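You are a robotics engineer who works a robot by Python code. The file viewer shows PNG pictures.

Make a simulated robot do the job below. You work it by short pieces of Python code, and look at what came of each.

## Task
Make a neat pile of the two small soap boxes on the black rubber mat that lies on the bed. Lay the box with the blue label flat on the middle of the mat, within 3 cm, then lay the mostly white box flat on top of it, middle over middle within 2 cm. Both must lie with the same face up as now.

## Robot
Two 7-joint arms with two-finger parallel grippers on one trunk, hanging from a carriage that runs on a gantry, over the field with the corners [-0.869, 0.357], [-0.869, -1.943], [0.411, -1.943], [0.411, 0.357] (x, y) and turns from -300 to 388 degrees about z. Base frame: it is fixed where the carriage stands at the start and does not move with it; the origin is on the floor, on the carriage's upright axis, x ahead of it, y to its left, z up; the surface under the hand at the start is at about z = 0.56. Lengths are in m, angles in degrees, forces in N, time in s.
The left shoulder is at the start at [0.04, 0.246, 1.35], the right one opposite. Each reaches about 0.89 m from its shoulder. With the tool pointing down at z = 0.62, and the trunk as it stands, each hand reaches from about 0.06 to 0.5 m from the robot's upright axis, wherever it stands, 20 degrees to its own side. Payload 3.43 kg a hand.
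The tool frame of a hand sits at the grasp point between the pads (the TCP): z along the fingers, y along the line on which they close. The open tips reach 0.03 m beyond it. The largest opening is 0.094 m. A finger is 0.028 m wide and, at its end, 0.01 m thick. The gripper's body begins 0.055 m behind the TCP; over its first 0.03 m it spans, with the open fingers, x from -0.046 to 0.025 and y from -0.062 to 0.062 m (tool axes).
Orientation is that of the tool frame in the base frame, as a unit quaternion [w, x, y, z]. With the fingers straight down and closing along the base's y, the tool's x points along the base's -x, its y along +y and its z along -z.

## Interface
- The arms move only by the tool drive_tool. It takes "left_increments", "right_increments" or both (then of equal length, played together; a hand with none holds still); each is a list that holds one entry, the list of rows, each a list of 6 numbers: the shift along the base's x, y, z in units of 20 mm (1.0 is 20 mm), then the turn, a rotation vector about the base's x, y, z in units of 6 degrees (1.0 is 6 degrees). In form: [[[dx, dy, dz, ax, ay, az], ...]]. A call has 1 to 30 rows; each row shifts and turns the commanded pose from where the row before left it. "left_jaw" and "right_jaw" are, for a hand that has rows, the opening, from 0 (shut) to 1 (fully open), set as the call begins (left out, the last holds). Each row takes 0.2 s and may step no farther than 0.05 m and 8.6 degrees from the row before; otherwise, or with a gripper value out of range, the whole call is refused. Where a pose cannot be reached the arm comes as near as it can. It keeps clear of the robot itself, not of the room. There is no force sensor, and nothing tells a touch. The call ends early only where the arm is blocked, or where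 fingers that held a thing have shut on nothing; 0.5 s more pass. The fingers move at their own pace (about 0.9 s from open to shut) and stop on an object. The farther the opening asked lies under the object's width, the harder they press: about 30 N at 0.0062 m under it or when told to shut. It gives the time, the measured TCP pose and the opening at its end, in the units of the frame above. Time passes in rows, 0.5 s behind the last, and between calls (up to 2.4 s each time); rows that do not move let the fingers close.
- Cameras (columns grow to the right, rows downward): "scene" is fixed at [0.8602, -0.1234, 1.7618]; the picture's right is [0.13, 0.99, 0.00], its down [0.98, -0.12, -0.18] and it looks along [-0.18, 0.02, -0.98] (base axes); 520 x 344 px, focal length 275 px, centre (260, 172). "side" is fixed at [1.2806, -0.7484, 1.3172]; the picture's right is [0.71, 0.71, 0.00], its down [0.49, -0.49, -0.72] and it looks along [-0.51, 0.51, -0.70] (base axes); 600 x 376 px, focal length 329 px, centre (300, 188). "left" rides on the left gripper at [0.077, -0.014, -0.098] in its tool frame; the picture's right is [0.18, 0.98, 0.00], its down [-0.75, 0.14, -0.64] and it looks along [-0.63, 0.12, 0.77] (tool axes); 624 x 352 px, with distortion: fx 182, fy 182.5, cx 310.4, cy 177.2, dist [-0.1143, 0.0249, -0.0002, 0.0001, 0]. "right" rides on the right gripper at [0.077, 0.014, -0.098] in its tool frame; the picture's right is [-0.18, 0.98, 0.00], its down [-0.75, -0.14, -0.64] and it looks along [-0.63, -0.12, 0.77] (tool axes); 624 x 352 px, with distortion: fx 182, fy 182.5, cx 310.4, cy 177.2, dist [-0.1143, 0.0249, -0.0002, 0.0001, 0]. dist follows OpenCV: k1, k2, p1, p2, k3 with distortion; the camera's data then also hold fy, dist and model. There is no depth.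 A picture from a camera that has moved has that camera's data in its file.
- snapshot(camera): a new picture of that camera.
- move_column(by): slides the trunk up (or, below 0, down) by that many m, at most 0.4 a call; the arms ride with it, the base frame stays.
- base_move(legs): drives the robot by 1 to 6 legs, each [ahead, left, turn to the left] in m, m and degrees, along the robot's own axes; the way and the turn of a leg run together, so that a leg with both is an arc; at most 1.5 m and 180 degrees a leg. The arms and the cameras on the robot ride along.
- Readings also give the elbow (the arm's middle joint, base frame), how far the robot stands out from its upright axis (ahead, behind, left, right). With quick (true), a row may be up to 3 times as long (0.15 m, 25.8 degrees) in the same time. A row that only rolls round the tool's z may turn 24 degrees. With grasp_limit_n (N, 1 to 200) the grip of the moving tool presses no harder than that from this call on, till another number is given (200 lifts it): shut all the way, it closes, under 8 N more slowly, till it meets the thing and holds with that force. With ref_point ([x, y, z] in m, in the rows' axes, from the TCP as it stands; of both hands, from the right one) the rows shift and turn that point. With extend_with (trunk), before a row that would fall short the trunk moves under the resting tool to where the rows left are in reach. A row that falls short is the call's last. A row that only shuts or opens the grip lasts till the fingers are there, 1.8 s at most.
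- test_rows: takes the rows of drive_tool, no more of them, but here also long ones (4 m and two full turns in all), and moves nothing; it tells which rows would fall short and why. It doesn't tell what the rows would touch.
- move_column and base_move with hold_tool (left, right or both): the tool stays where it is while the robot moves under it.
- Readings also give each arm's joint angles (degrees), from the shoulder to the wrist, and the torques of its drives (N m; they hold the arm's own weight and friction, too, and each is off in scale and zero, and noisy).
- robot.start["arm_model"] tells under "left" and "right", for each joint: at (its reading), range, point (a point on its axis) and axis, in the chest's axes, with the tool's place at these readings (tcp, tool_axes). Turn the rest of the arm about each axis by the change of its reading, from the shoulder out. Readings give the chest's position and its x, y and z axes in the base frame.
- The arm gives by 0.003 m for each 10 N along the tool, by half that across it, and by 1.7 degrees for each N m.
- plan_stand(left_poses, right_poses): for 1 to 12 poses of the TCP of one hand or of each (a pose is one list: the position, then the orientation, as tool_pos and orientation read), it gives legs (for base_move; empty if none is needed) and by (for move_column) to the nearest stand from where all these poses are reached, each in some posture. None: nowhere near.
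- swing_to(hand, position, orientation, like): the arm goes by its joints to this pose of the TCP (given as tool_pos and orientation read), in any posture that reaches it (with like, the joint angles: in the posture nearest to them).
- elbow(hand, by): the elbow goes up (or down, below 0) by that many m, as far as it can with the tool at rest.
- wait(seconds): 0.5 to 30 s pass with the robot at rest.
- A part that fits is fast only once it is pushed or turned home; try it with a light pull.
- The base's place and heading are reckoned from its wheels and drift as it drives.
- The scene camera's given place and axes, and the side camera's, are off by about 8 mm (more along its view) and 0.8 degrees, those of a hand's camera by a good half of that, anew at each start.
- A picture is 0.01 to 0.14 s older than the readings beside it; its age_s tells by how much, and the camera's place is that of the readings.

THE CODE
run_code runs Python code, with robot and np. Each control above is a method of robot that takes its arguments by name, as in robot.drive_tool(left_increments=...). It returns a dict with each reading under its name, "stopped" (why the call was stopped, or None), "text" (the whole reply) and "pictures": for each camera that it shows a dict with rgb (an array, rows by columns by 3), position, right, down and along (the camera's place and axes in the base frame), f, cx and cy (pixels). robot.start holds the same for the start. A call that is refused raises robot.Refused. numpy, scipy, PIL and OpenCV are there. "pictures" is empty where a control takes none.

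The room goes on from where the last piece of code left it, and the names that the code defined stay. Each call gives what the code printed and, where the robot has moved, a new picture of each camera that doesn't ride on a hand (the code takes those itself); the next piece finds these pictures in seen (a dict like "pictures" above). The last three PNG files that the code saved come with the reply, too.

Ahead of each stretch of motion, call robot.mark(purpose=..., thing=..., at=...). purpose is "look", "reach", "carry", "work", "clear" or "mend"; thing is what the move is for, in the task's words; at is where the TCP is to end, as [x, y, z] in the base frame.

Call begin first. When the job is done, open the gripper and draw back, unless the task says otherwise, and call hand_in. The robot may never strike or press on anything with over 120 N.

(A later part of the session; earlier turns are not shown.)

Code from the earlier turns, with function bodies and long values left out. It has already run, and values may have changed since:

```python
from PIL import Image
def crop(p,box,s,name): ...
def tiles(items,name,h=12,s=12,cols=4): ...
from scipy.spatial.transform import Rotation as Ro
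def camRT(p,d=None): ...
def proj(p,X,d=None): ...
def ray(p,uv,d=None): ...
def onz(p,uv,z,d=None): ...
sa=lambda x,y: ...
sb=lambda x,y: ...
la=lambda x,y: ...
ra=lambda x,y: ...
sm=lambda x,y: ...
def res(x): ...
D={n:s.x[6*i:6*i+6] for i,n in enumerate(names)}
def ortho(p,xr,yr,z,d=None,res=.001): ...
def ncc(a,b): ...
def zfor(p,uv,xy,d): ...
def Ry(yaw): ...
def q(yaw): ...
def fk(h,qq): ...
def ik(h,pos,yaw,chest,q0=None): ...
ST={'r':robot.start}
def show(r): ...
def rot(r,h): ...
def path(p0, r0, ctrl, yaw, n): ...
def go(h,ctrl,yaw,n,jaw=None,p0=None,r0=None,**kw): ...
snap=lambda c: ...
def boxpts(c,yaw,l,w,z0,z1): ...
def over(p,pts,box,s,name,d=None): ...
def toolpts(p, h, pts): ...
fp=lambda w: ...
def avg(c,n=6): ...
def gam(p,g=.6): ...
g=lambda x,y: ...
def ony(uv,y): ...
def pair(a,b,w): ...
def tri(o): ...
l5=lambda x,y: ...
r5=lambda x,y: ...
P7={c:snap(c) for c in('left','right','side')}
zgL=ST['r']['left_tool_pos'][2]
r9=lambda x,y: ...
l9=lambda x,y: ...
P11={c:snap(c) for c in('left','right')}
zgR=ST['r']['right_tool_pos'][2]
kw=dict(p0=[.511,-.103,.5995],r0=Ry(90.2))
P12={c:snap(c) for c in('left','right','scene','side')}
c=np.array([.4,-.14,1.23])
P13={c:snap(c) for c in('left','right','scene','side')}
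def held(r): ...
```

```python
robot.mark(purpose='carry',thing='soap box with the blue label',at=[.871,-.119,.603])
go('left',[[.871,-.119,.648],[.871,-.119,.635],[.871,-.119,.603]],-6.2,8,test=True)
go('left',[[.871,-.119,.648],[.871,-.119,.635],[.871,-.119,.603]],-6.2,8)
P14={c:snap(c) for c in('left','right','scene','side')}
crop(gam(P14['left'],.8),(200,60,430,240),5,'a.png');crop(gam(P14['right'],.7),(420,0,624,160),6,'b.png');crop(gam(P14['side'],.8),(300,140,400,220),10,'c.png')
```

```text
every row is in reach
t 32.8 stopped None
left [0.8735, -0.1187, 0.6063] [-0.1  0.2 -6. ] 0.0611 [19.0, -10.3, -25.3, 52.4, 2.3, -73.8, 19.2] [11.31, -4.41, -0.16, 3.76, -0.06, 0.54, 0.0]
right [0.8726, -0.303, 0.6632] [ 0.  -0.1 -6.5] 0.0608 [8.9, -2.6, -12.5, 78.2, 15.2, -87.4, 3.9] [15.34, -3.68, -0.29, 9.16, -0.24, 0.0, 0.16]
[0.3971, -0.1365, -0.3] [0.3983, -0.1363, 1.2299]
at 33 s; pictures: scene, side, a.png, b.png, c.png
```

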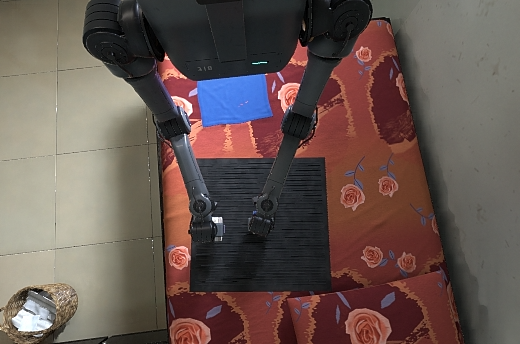

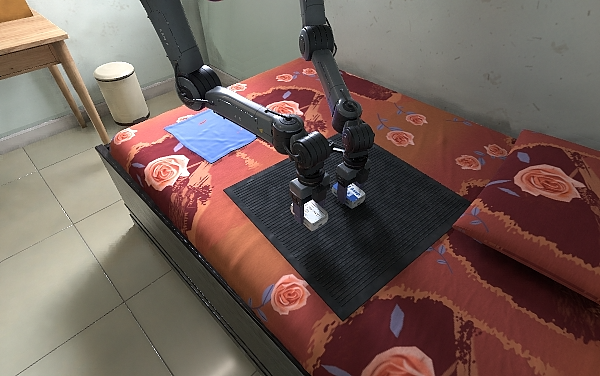

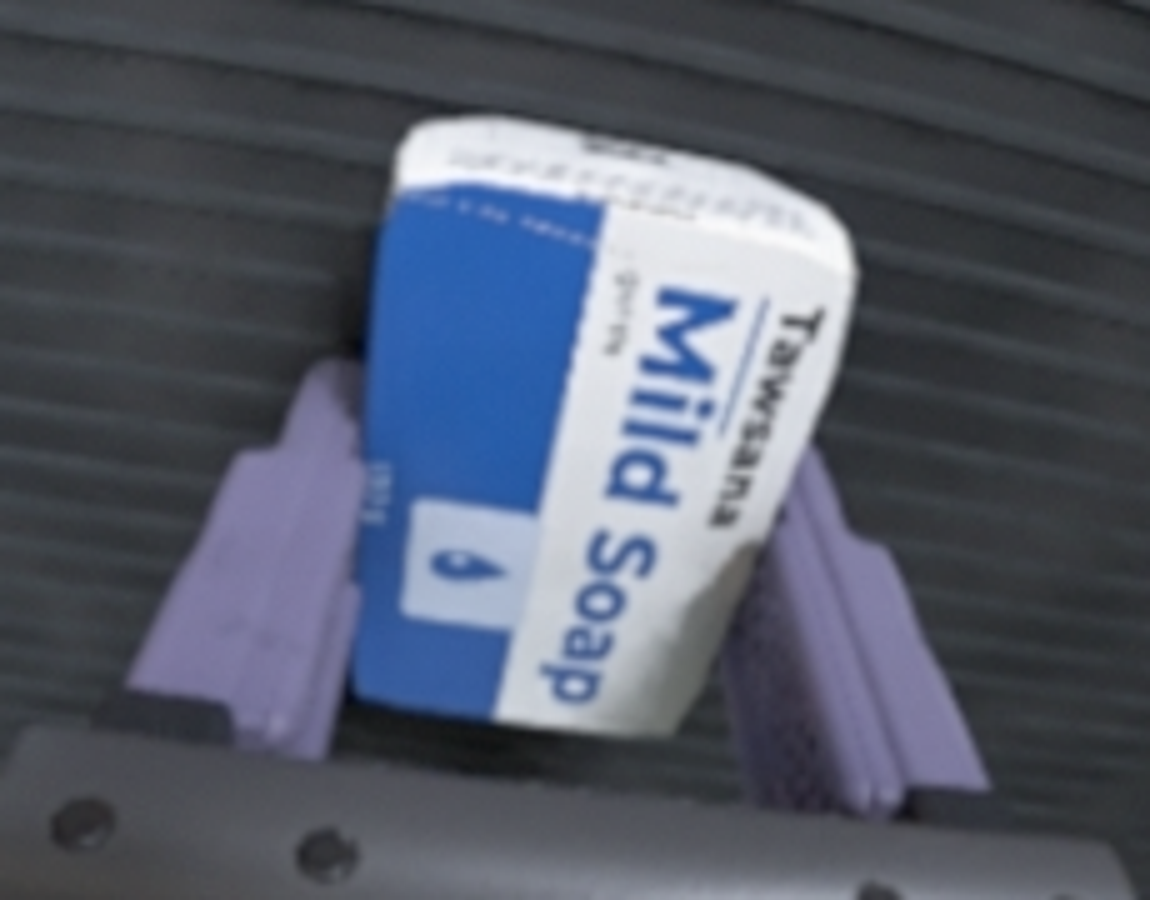

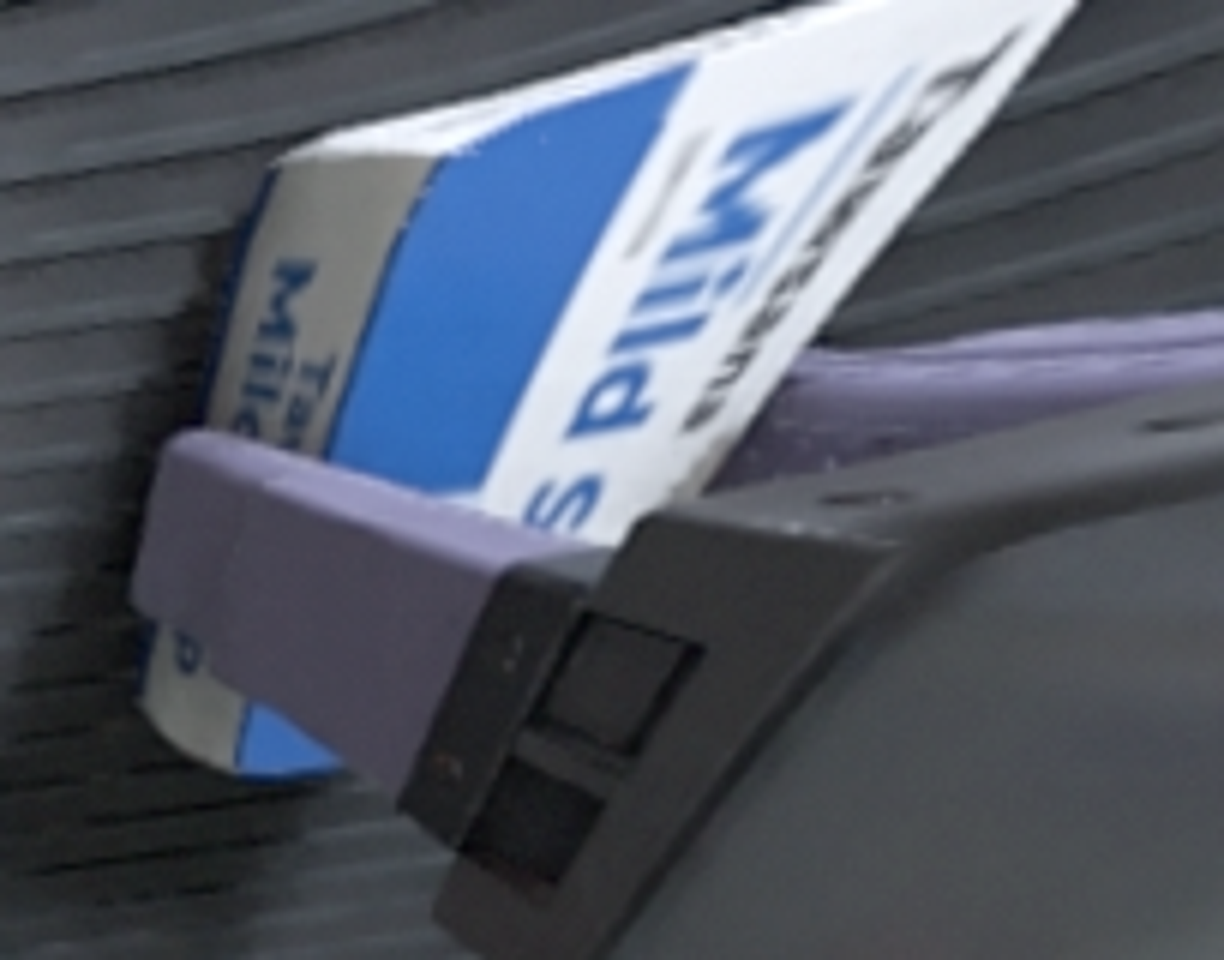

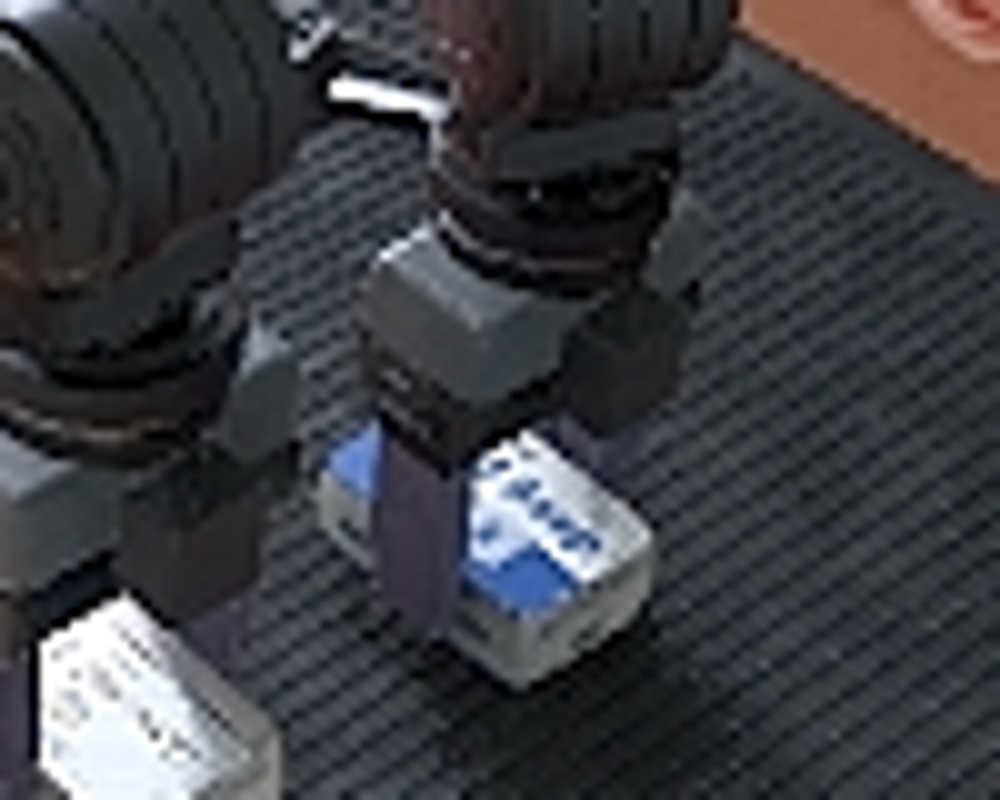

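```python
pL=np.array(ST['r']['left_tool_pos'])
robot.mark(purpose='clear',thing='soap box with the blue label',at=[.84,.085,.71])
show(robot.drive_tool(left_increments=[[[0]*6]],left_jaw=1.0))
if ST['r']['left_width']>.085:
    go('left',[[.873,-.119,.70],[.873,-.11,.71],[.84,.085,.71]],-6.2,11)
P15={c:snap(c) for c in('left','right','scene','side')}
bb=boxpts(pL-[.001,0,0],-6.0,.09,.06,.5625,.5955)
over(gam(P15['left'],.8),bb,(60,10,260,160),6,'a.png',D['left']);over(gam(P15['right'],.7),bb,(420,0,624,160),6,'b.png',D['right']);crop(P15['scene'],(175,140,345,310),6,'c.png')
```

```text
t 33.6 stopped None
left [0.8728, -0.1191, 0.6021] [-0.1  0.1 -6. ] 0.0939 [19.1, -10.4, -25.3, 51.6, 2.2, -73.3, 19.2] [12.03, -4.92, -1.04, 5.39, -0.06, -0.19, 0.02]
right [0.873, -0.3033, 0.6641] [ 0.  -0.1 -6.5] 0.0608 [8.9, -2.6, -12.5, 78.3, 15.2, -87.5, 3.9] [14.93, -3.06, -0.26, 9.35, -0.23, -0.08, 0.13]
[0.3972, -0.1366, -0.3] [0.3986, -0.1366, 1.2296]
t 36.3 stopped None
left [0.8392, 0.0847, 0.71] [ 0.2 -0.3 -6.5] 0.0939 [1.3, -0.4, -2.2, 94.8, -4.9, -95.9, 0.8] [9.54, 0.22, -0.93, 5.38, 0.08, -0.1, 0.01]
right [0.8729, -0.3034, 0.664] [ 0.  -0.1 -6.5] 0.0608 [8.9, -2.6, -12.5, 78.3, 15.2, -87.4, 3.9] [15.04, -3.08, -0.31, 9.56, -0.22, -0.08, 0.12]
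[0.3972, -0.1366, -0.3] [0.3985, -0.1367, 1.2297]
at 36 s; pictures: scene, side, a.png, b.png, c.png
```

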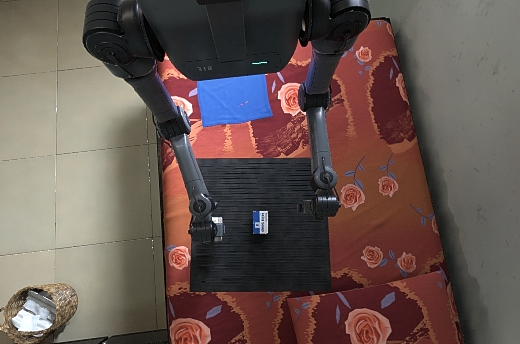

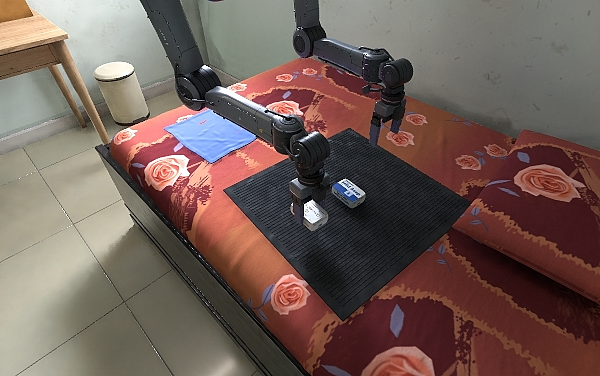

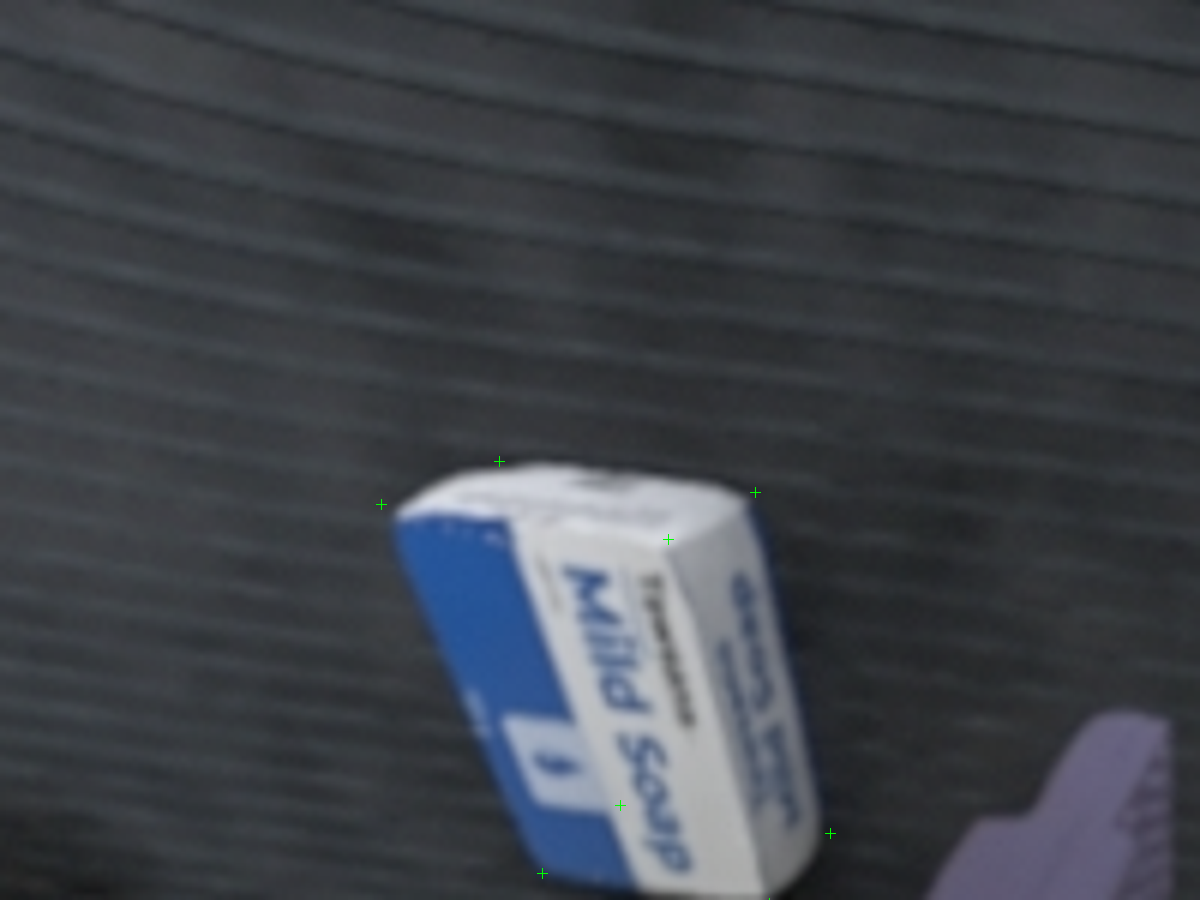

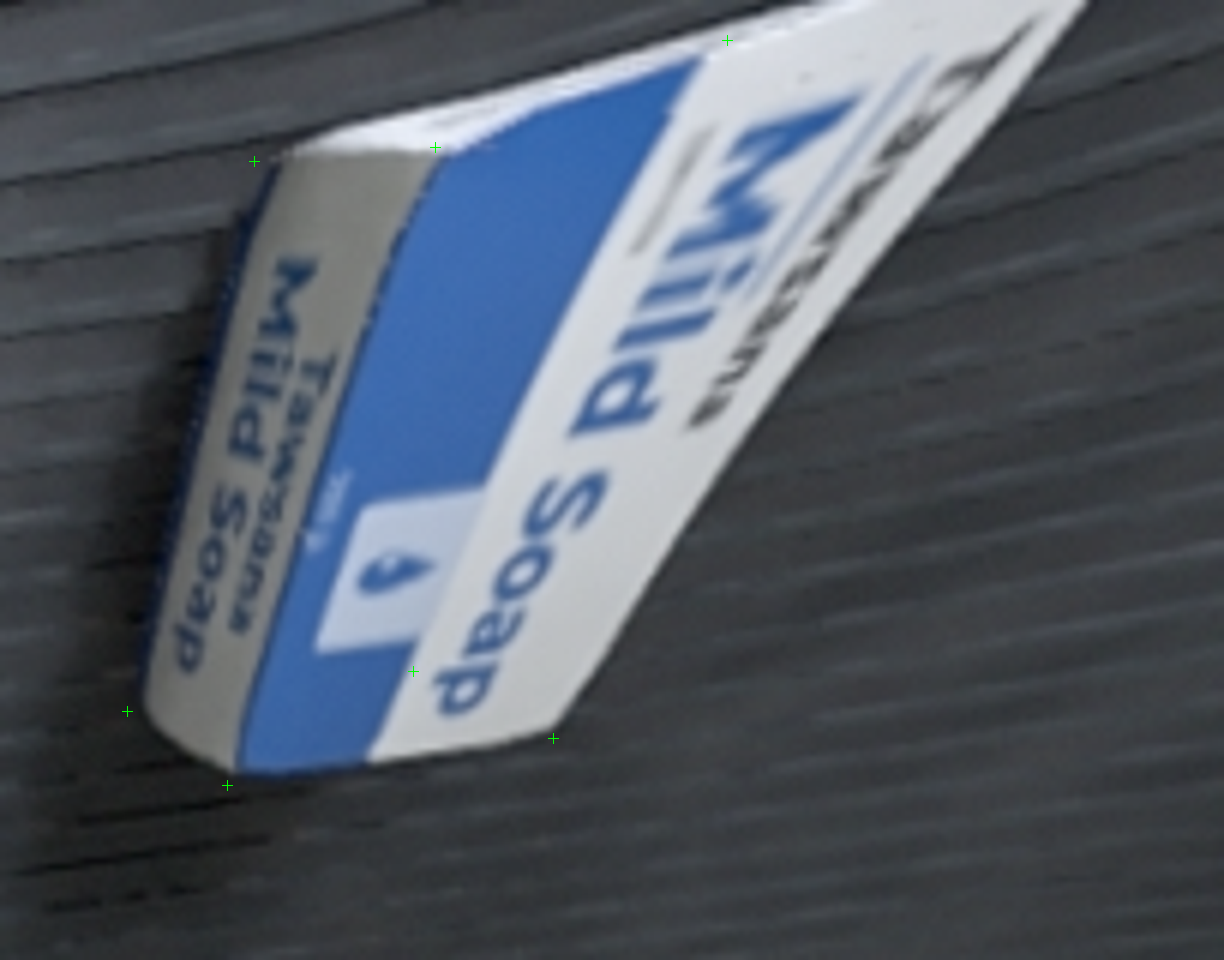

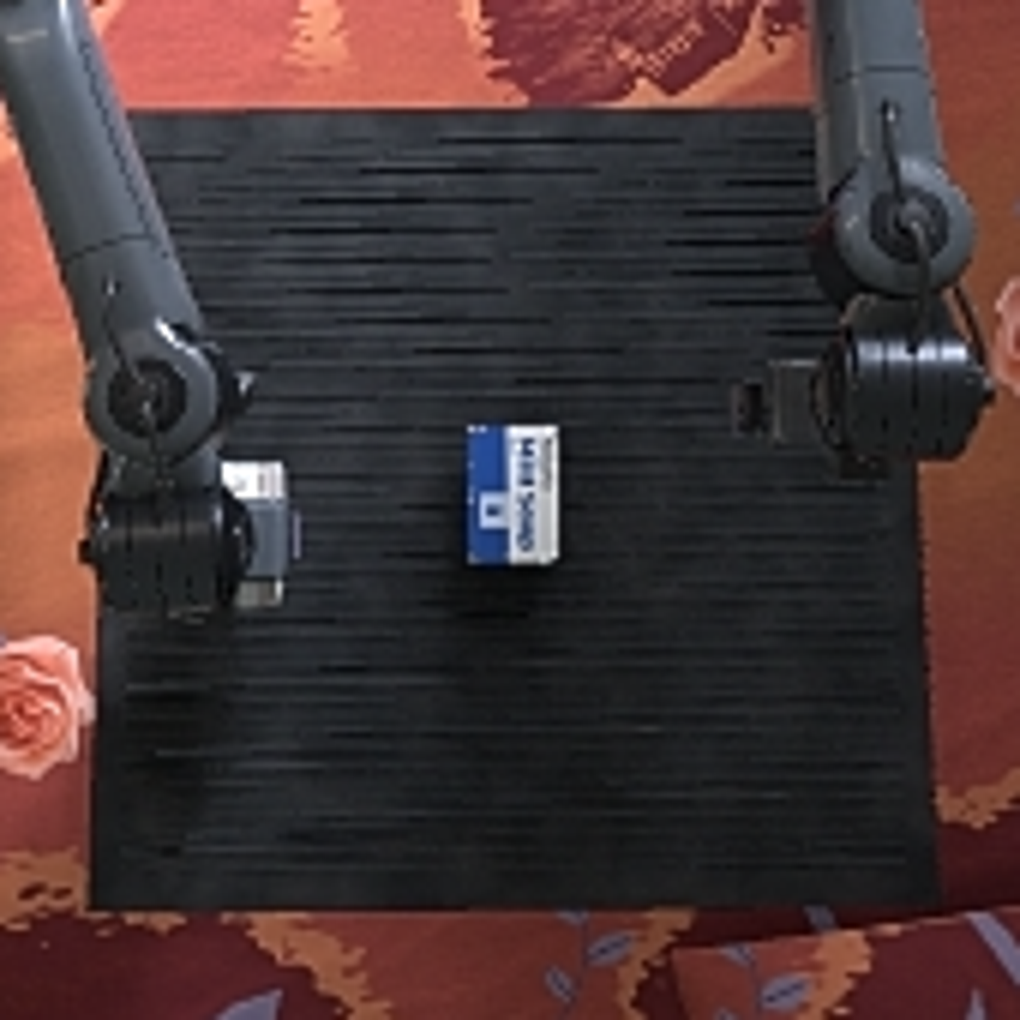

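```python
bc=onz(P15['scene'],sm(513,494.5),.596,D['scene']);print('blue',bc,'off mat middle',bc[:2]-[.8704,-.1183])
wc=np.array([onz(P15['scene'],sm(283,461),.652,D['scene']),onz(P15['scene'],sm(281,606),.652,D['scene'])]);print(wc,wc.mean(0)+Ro.from_euler('z',-6.4,degrees=True).apply([0,-.03,0]))
g=lambda x,y:(200+x/5,60+y/5)
for p_,h,uv in((P11['right'],'right',((290,312),(732,228),(762,711),(452,752))),(P7['left'],'left',((392,185),(857,270),(675,734),(352,695)))):
    O=toolpts(p_,h,np.vstack([np.zeros(3),np.eye(3)]))
    Q=np.array([onz(p_,g(*u),.589,D[h]) for u in uv]);print(h,((Q-O[0])@(O[1:]-O[0]).T).round(4),((Q-O[0])@(O[1:]-O[0]).T).mean(0))
go('right',[[.872,-.25,.685],[.871,-.119,.69],[.871,-.119,.641]],-6.2,10,test=True)
```

```text
blue [ 0.8728 -0.1176  0.596 ] off mat middle [0.0024 0.0007]
[[ 0.833  -0.266   0.652 ]
 [ 0.9255 -0.2759  0.652 ]] [ 0.8759 -0.3008  0.652 ]
right [[ 0.0398 -0.0289  0.0108]
 [ 0.0402  0.0278  0.0108]
 [-0.0469  0.028   0.0106]
 [-0.0478 -0.0298  0.0106]] [-0.0037 -0.0007  0.0107]
left [[ 0.0431 -0.0268  0.0109]
 [ 0.0436  0.0311  0.0107]
 [-0.0451  0.0316  0.0111]
 [-0.0457 -0.0277  0.0112]] [-0.001  0.002  0.011]
every row is in reach
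at 36 s; pictures: scene, side
```

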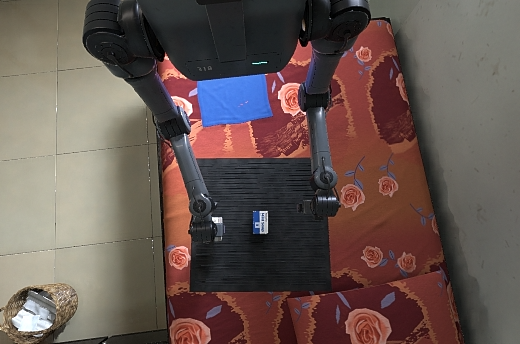

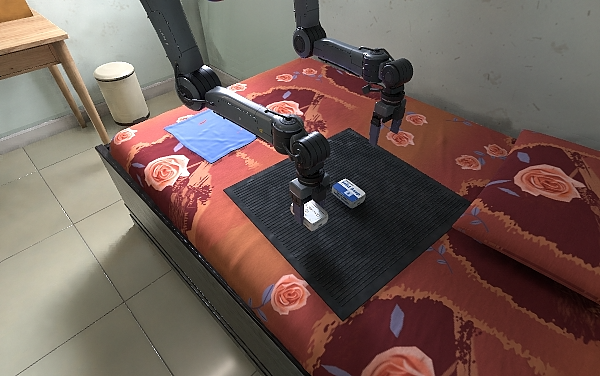

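```python
robot.mark(purpose='carry',thing='mostly white soap box',at=[.870,-.1195,.641])
go('right',[[.872,-.25,.685],[.870,-.1195,.695],[.870,-.1195,.655]],-6.1,10)
P16={c:snap(c) for c in('left','right','scene','side')}
crop(gam(P16['left'],.8),(40,50,240,210),6,'a.png');crop(gam(P16['right'],.9),(200,40,430,240),5,'b.png');crop(gam(P16['side'],.8),(300,140,400,220),10,'c.png')
```

```text
t 39.5 stopped None
left [0.8395, 0.0849, 0.71] [ 0.2 -0.3 -6.5] 0.0939 [1.4, -0.4, -2.2, 94.7, -4.9, -95.9, 0.8] [9.92, -0.64, -0.73, 5.44, -0.05, 0.05, -0.08]
right [0.8681, -0.1186, 0.6569] [-0.2  0.  -6. ] 0.0608 [19.5, -9.9, -30.0, 60.2, -9.8, -82.0, 46.9] [16.48, -9.69, 0.08, 9.11, -0.14, 0.01, 0.09]
[0.3972, -0.1366, -0.3] [0.3985, -0.1366, 1.2297]
at 39 s; pictures: scene, side, a.png, b.png, c.png
```

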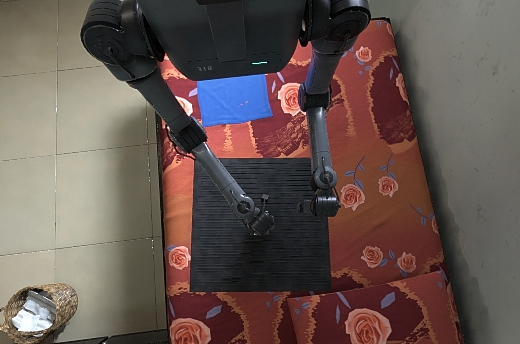

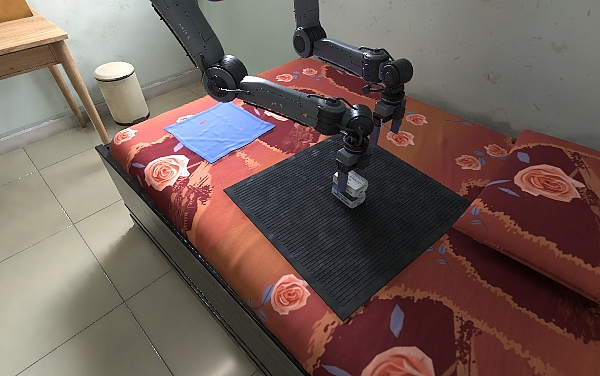

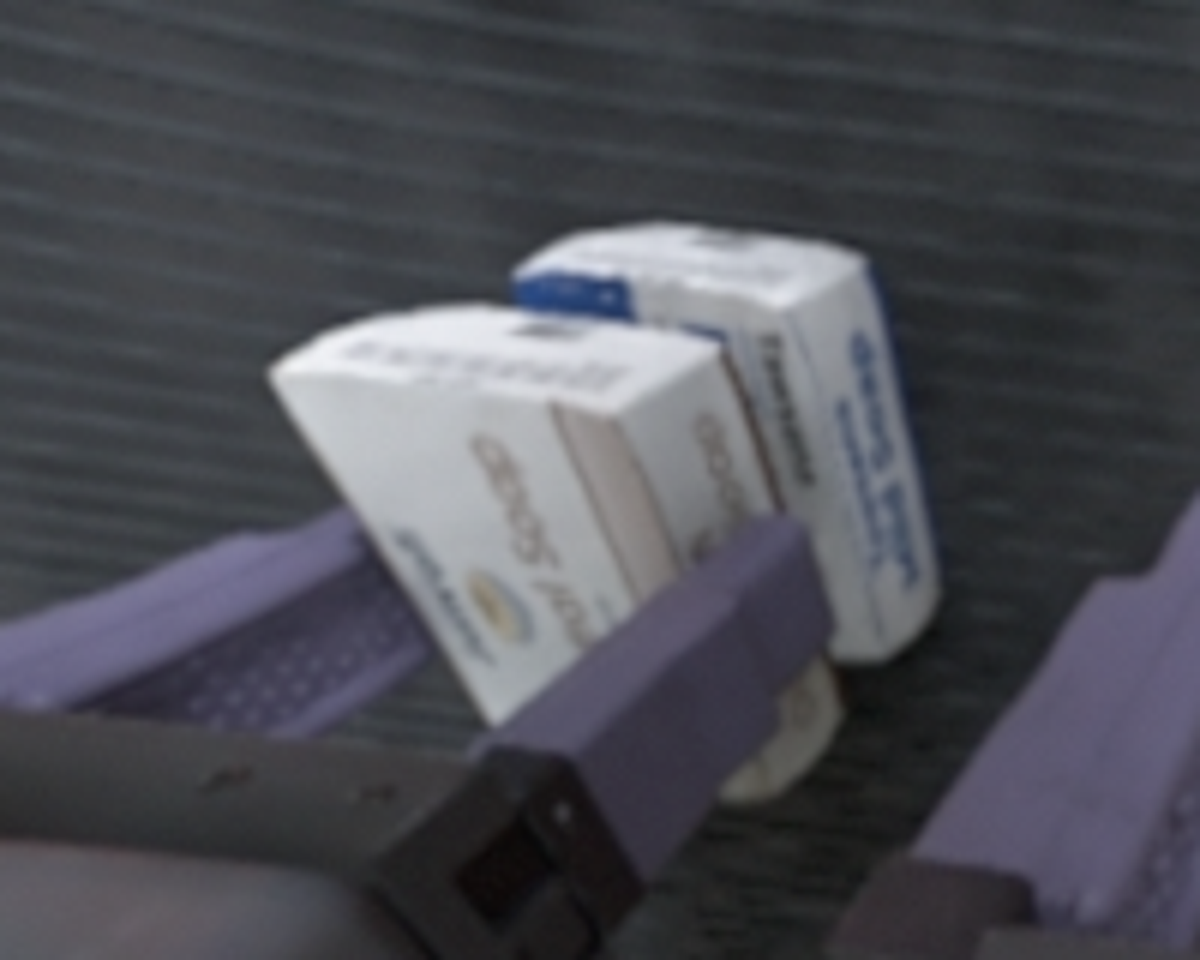

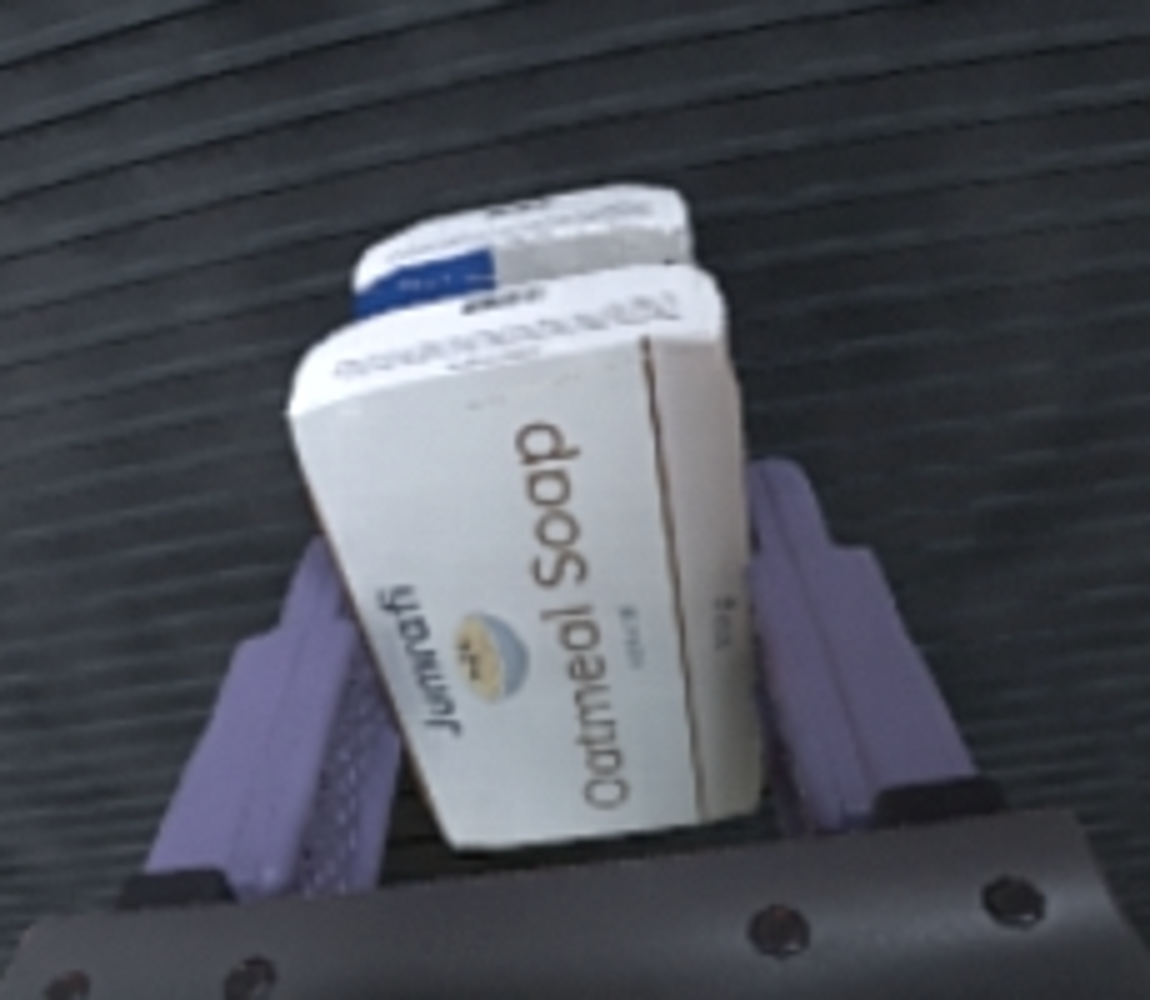

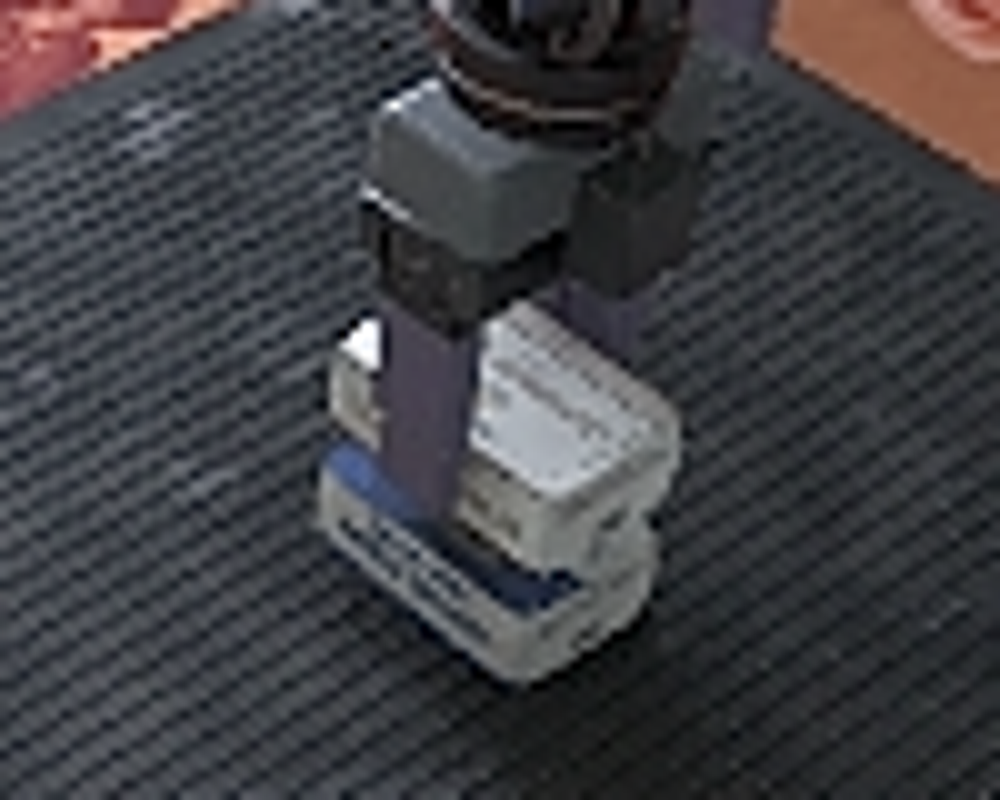

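```python
l_=lambda x,y:(40+x/6,50+y/6);r_=lambda x,y:(200+x/5,40+y/5);s_=lambda x,y:(300+x/10,140+y/10)
T=lambda a,b:tri([(P16['left'],l_(*a),D['left']),(P16['right'],r_(*b),D['right'])])
print('blue top corners',T((510,280),(352,293)),T((785,308),(694,222)),'barcode',T((722,238),(520,207)))
print('white top corners',T((266,373),(286,412)),T((615,420),(733,332)),'barcode',T((546,330),(505,299)))
print('side',onz(P16['side'],s_(527,618),.596,D['side']),onz(P16['side'],s_(553,500),.645,D['side']))
for top,bot,z in(((785,308),(868,258),.596),((615,420),(722,342),.645)):
    t_=onz(P16['left'],l_(*top),z,D['left']);print(t_,zfor(P16['left'],l_(*bot),t_[:2],D['left']))
```

```text
blue top corners (array([ 0.8274, -0.143 ,  0.5956]), [np.float64(0.5), np.float64(0.6)]) (array([ 0.8323, -0.0844,  0.5962]), [np.float64(0.2), np.float64(0.3)]) barcode (array([ 0.8265, -0.1137,  0.5698]), [np.float64(0.3), np.float64(0.3)])
white top corners (array([ 0.828 , -0.1424,  0.6459]), [np.float64(0.9), np.float64(1.2)]) (array([ 0.8345, -0.0857,  0.6447]), [np.float64(0.8), np.float64(1.3)]) barcode (array([ 0.8287, -0.1146,  0.6211]), [np.float64(0.0), np.float64(0.1)])
side [ 0.9127 -0.1494  0.596 ] [ 0.9136 -0.1475  0.645 ]
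[ 0.8326 -0.0846  0.596 ] [ 0.832  -0.0849  0.5638]
[ 0.8352 -0.0857  0.645 ] [ 0.8332 -0.0865  0.6137]
at 39 s; pictures: none, as the robot has not moved
```

```python
p=np.array(ST['r']['right_tool_pos']);tg=p+[-.001,0,-.018]
robot.mark(purpose='carry',thing='mostly white soap box',at=tg.round(4).tolist())
go('right',[tg],-6.0,5,r0=Ry(-6.0))
P17={c:snap(c) for c in('left','right','scene','side')}
crop(gam(P17['left'],.8),(40,50,240,210),6,'a.png');crop(gam(P17['right'],.9),(200,40,430,240),5,'b.png');crop(gam(P17['side'],.8),(300,140,400,220),10,'c.png')
```

```text
t 40.6 stopped None
left [0.8395, 0.0844, 0.7099] [ 0.2 -0.3 -6.5] 0.0939 [1.4, -0.3, -2.3, 94.7, -4.9, -95.8, 0.8] [9.23, 0.06, -0.48, 5.53, -0.05, 0.06, -0.04]
right [0.8688, -0.1189, 0.6391] [-0.1  0.1 -5.8] 0.0608 [20.4, -10.2, -30.1, 56.3, -9.4, -78.9, 46.5] [15.67, -8.62, 0.22, 7.37, -0.1, 0.23, 0.14]
[0.3972, -0.1366, -0.3] [0.3985, -0.1369, 1.2299]
at 41 s; pictures: scene, side, a.png, b.png, c.png
```

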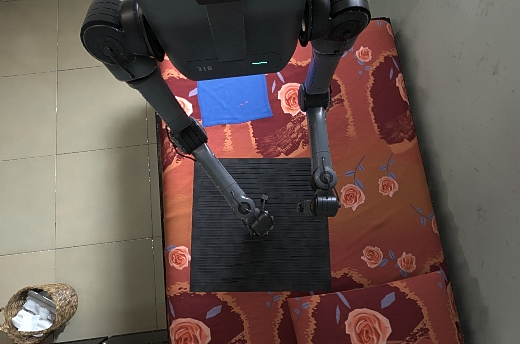

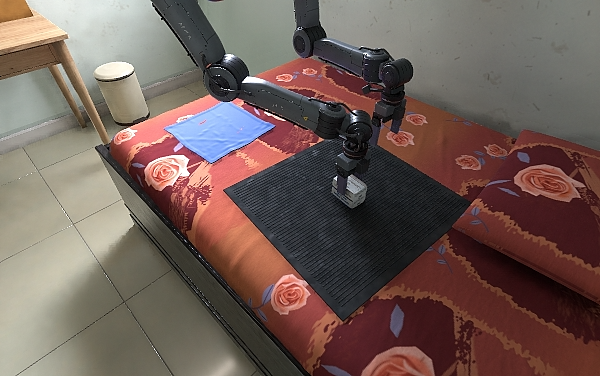

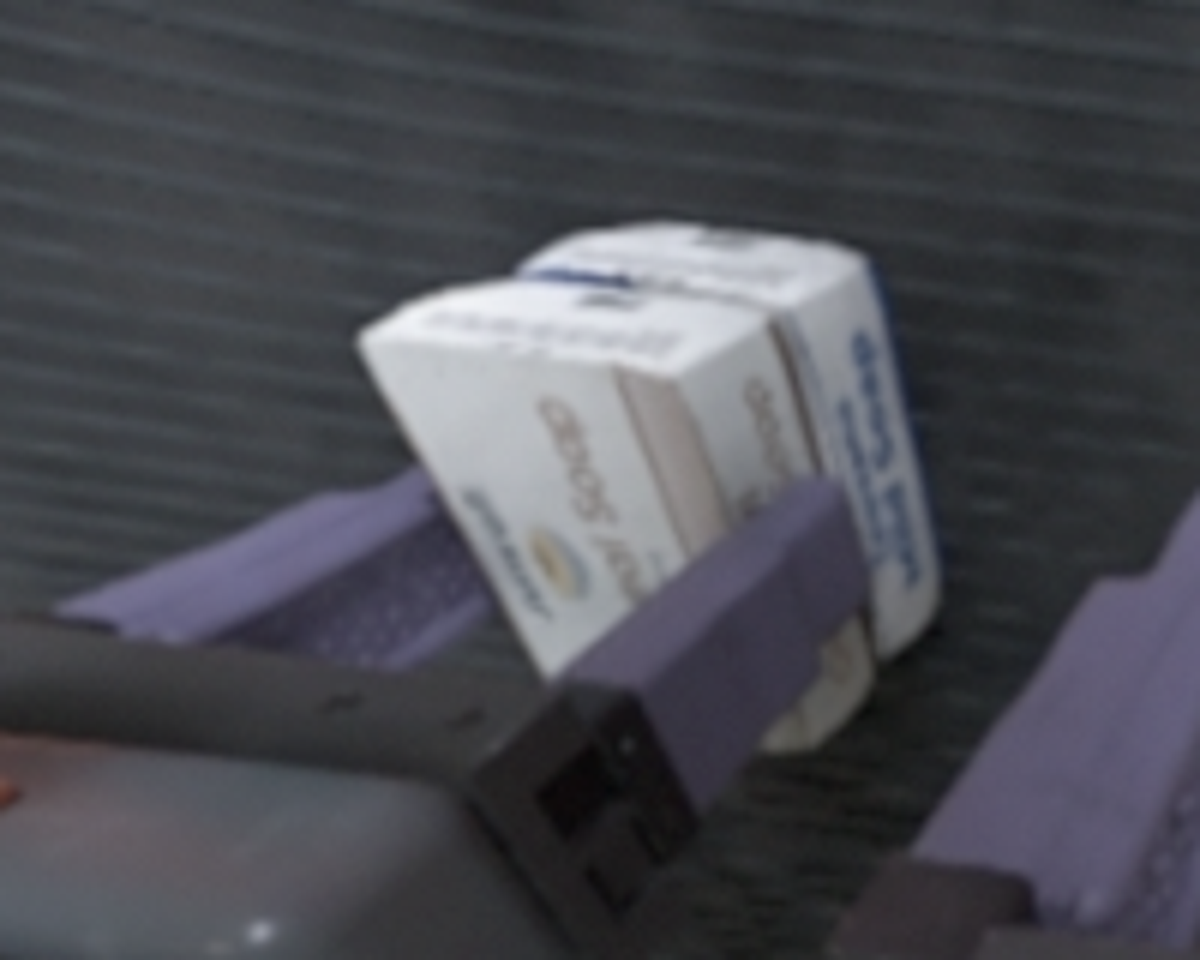

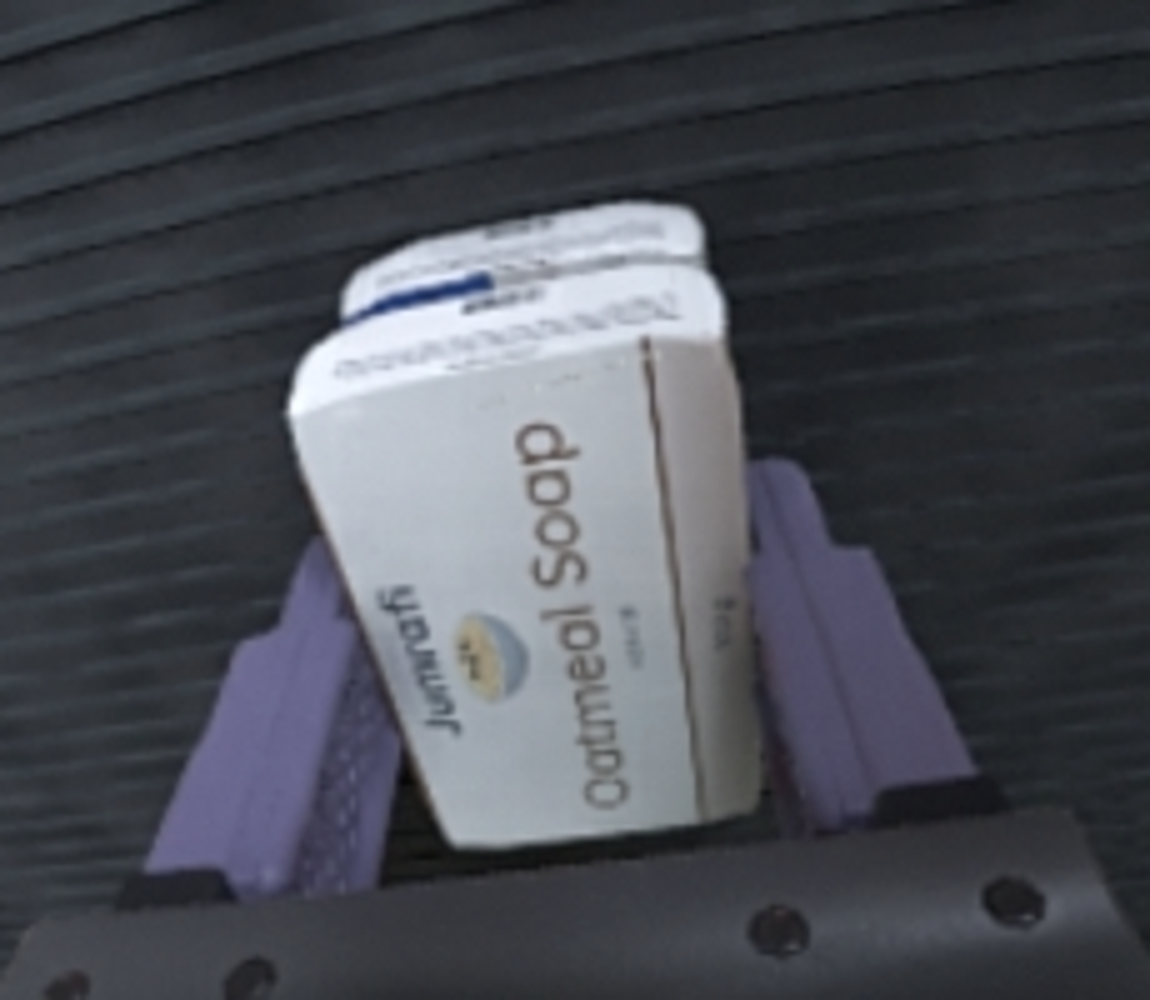

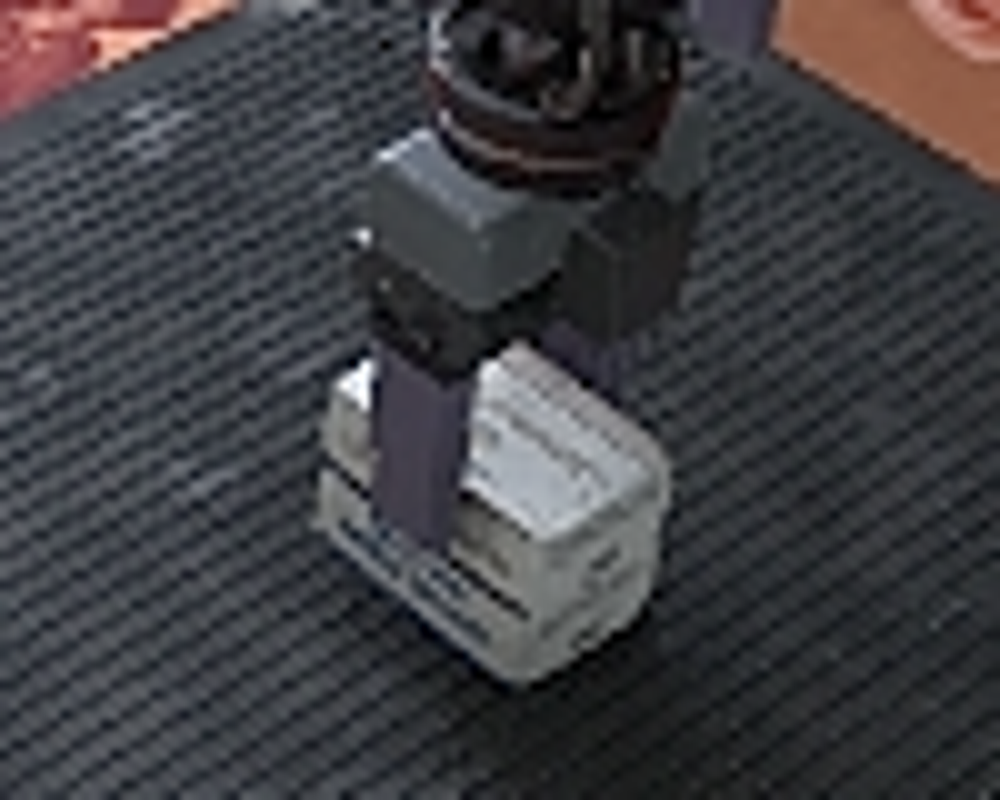

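```python
robot.mark(purpose='clear',thing='mostly white soap box',at=[.83,-.30,.75])
show(robot.drive_tool(right_increments=[[[0]*6]],right_jaw=1.0))
if ST['r']['right_width']>.085:
    go('right',[[.8688,-.119,.745],[.8688,-.122,.75],[.83,-.30,.75]],-6.0,11)
P18={c:snap(c) for c in('left','right','scene','side')}
crop(gam(P18['left'],.8),(40,50,240,210),6,'a.png');crop(P18['scene'],(175,140,345,310),6,'b.png');crop(gam(P18['side'],.8),(300,140,400,220),10,'c.png')
```

```text
t 41.9 stopped None
left [0.8396, 0.0848, 0.7101] [ 0.2 -0.3 -6.5] 0.0939 [1.4, -0.4, -2.2, 94.7, -4.9, -95.9, 0.8] [9.17, -0.64, -0.61, 5.46, -0.01, 0.0, 0.0]
right [0.87, -0.1195, 0.6362] [-0.1  0.1 -5.8] 0.0937 [20.5, -10.2, -30.1, 55.6, -9.3, -78.4, 46.4] [15.86, -8.66, 0.1, 9.16, -0.23, -0.1, 0.14]
[0.3972, -0.1366, -0.3] [0.3986, -0.1367, 1.2296]
t 44.4 stopped None
left [0.8396, 0.0848, 0.71] [ 0.2 -0.3 -6.5] 0.0939 [1.4, -0.4, -2.2, 94.7, -4.9, -95.9, 0.8] [9.26, 0.18, -0.8, 5.79, 0.01, -0.07, -0.01]
right [0.8291, -0.3, 0.75] [ 0.2  0.  -6.3] 0.0937 [1.4, -3.9, -6.0, 100.7, -16.1, -103.0, 28.0] [12.5, -2.74, -1.06, 9.07, -0.21, -0.11, 0.17]
[0.3972, -0.1366, -0.3] [0.3986, -0.1367, 1.2297]
at 44 s; pictures: scene, side, a.png, b.png, c.png
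```

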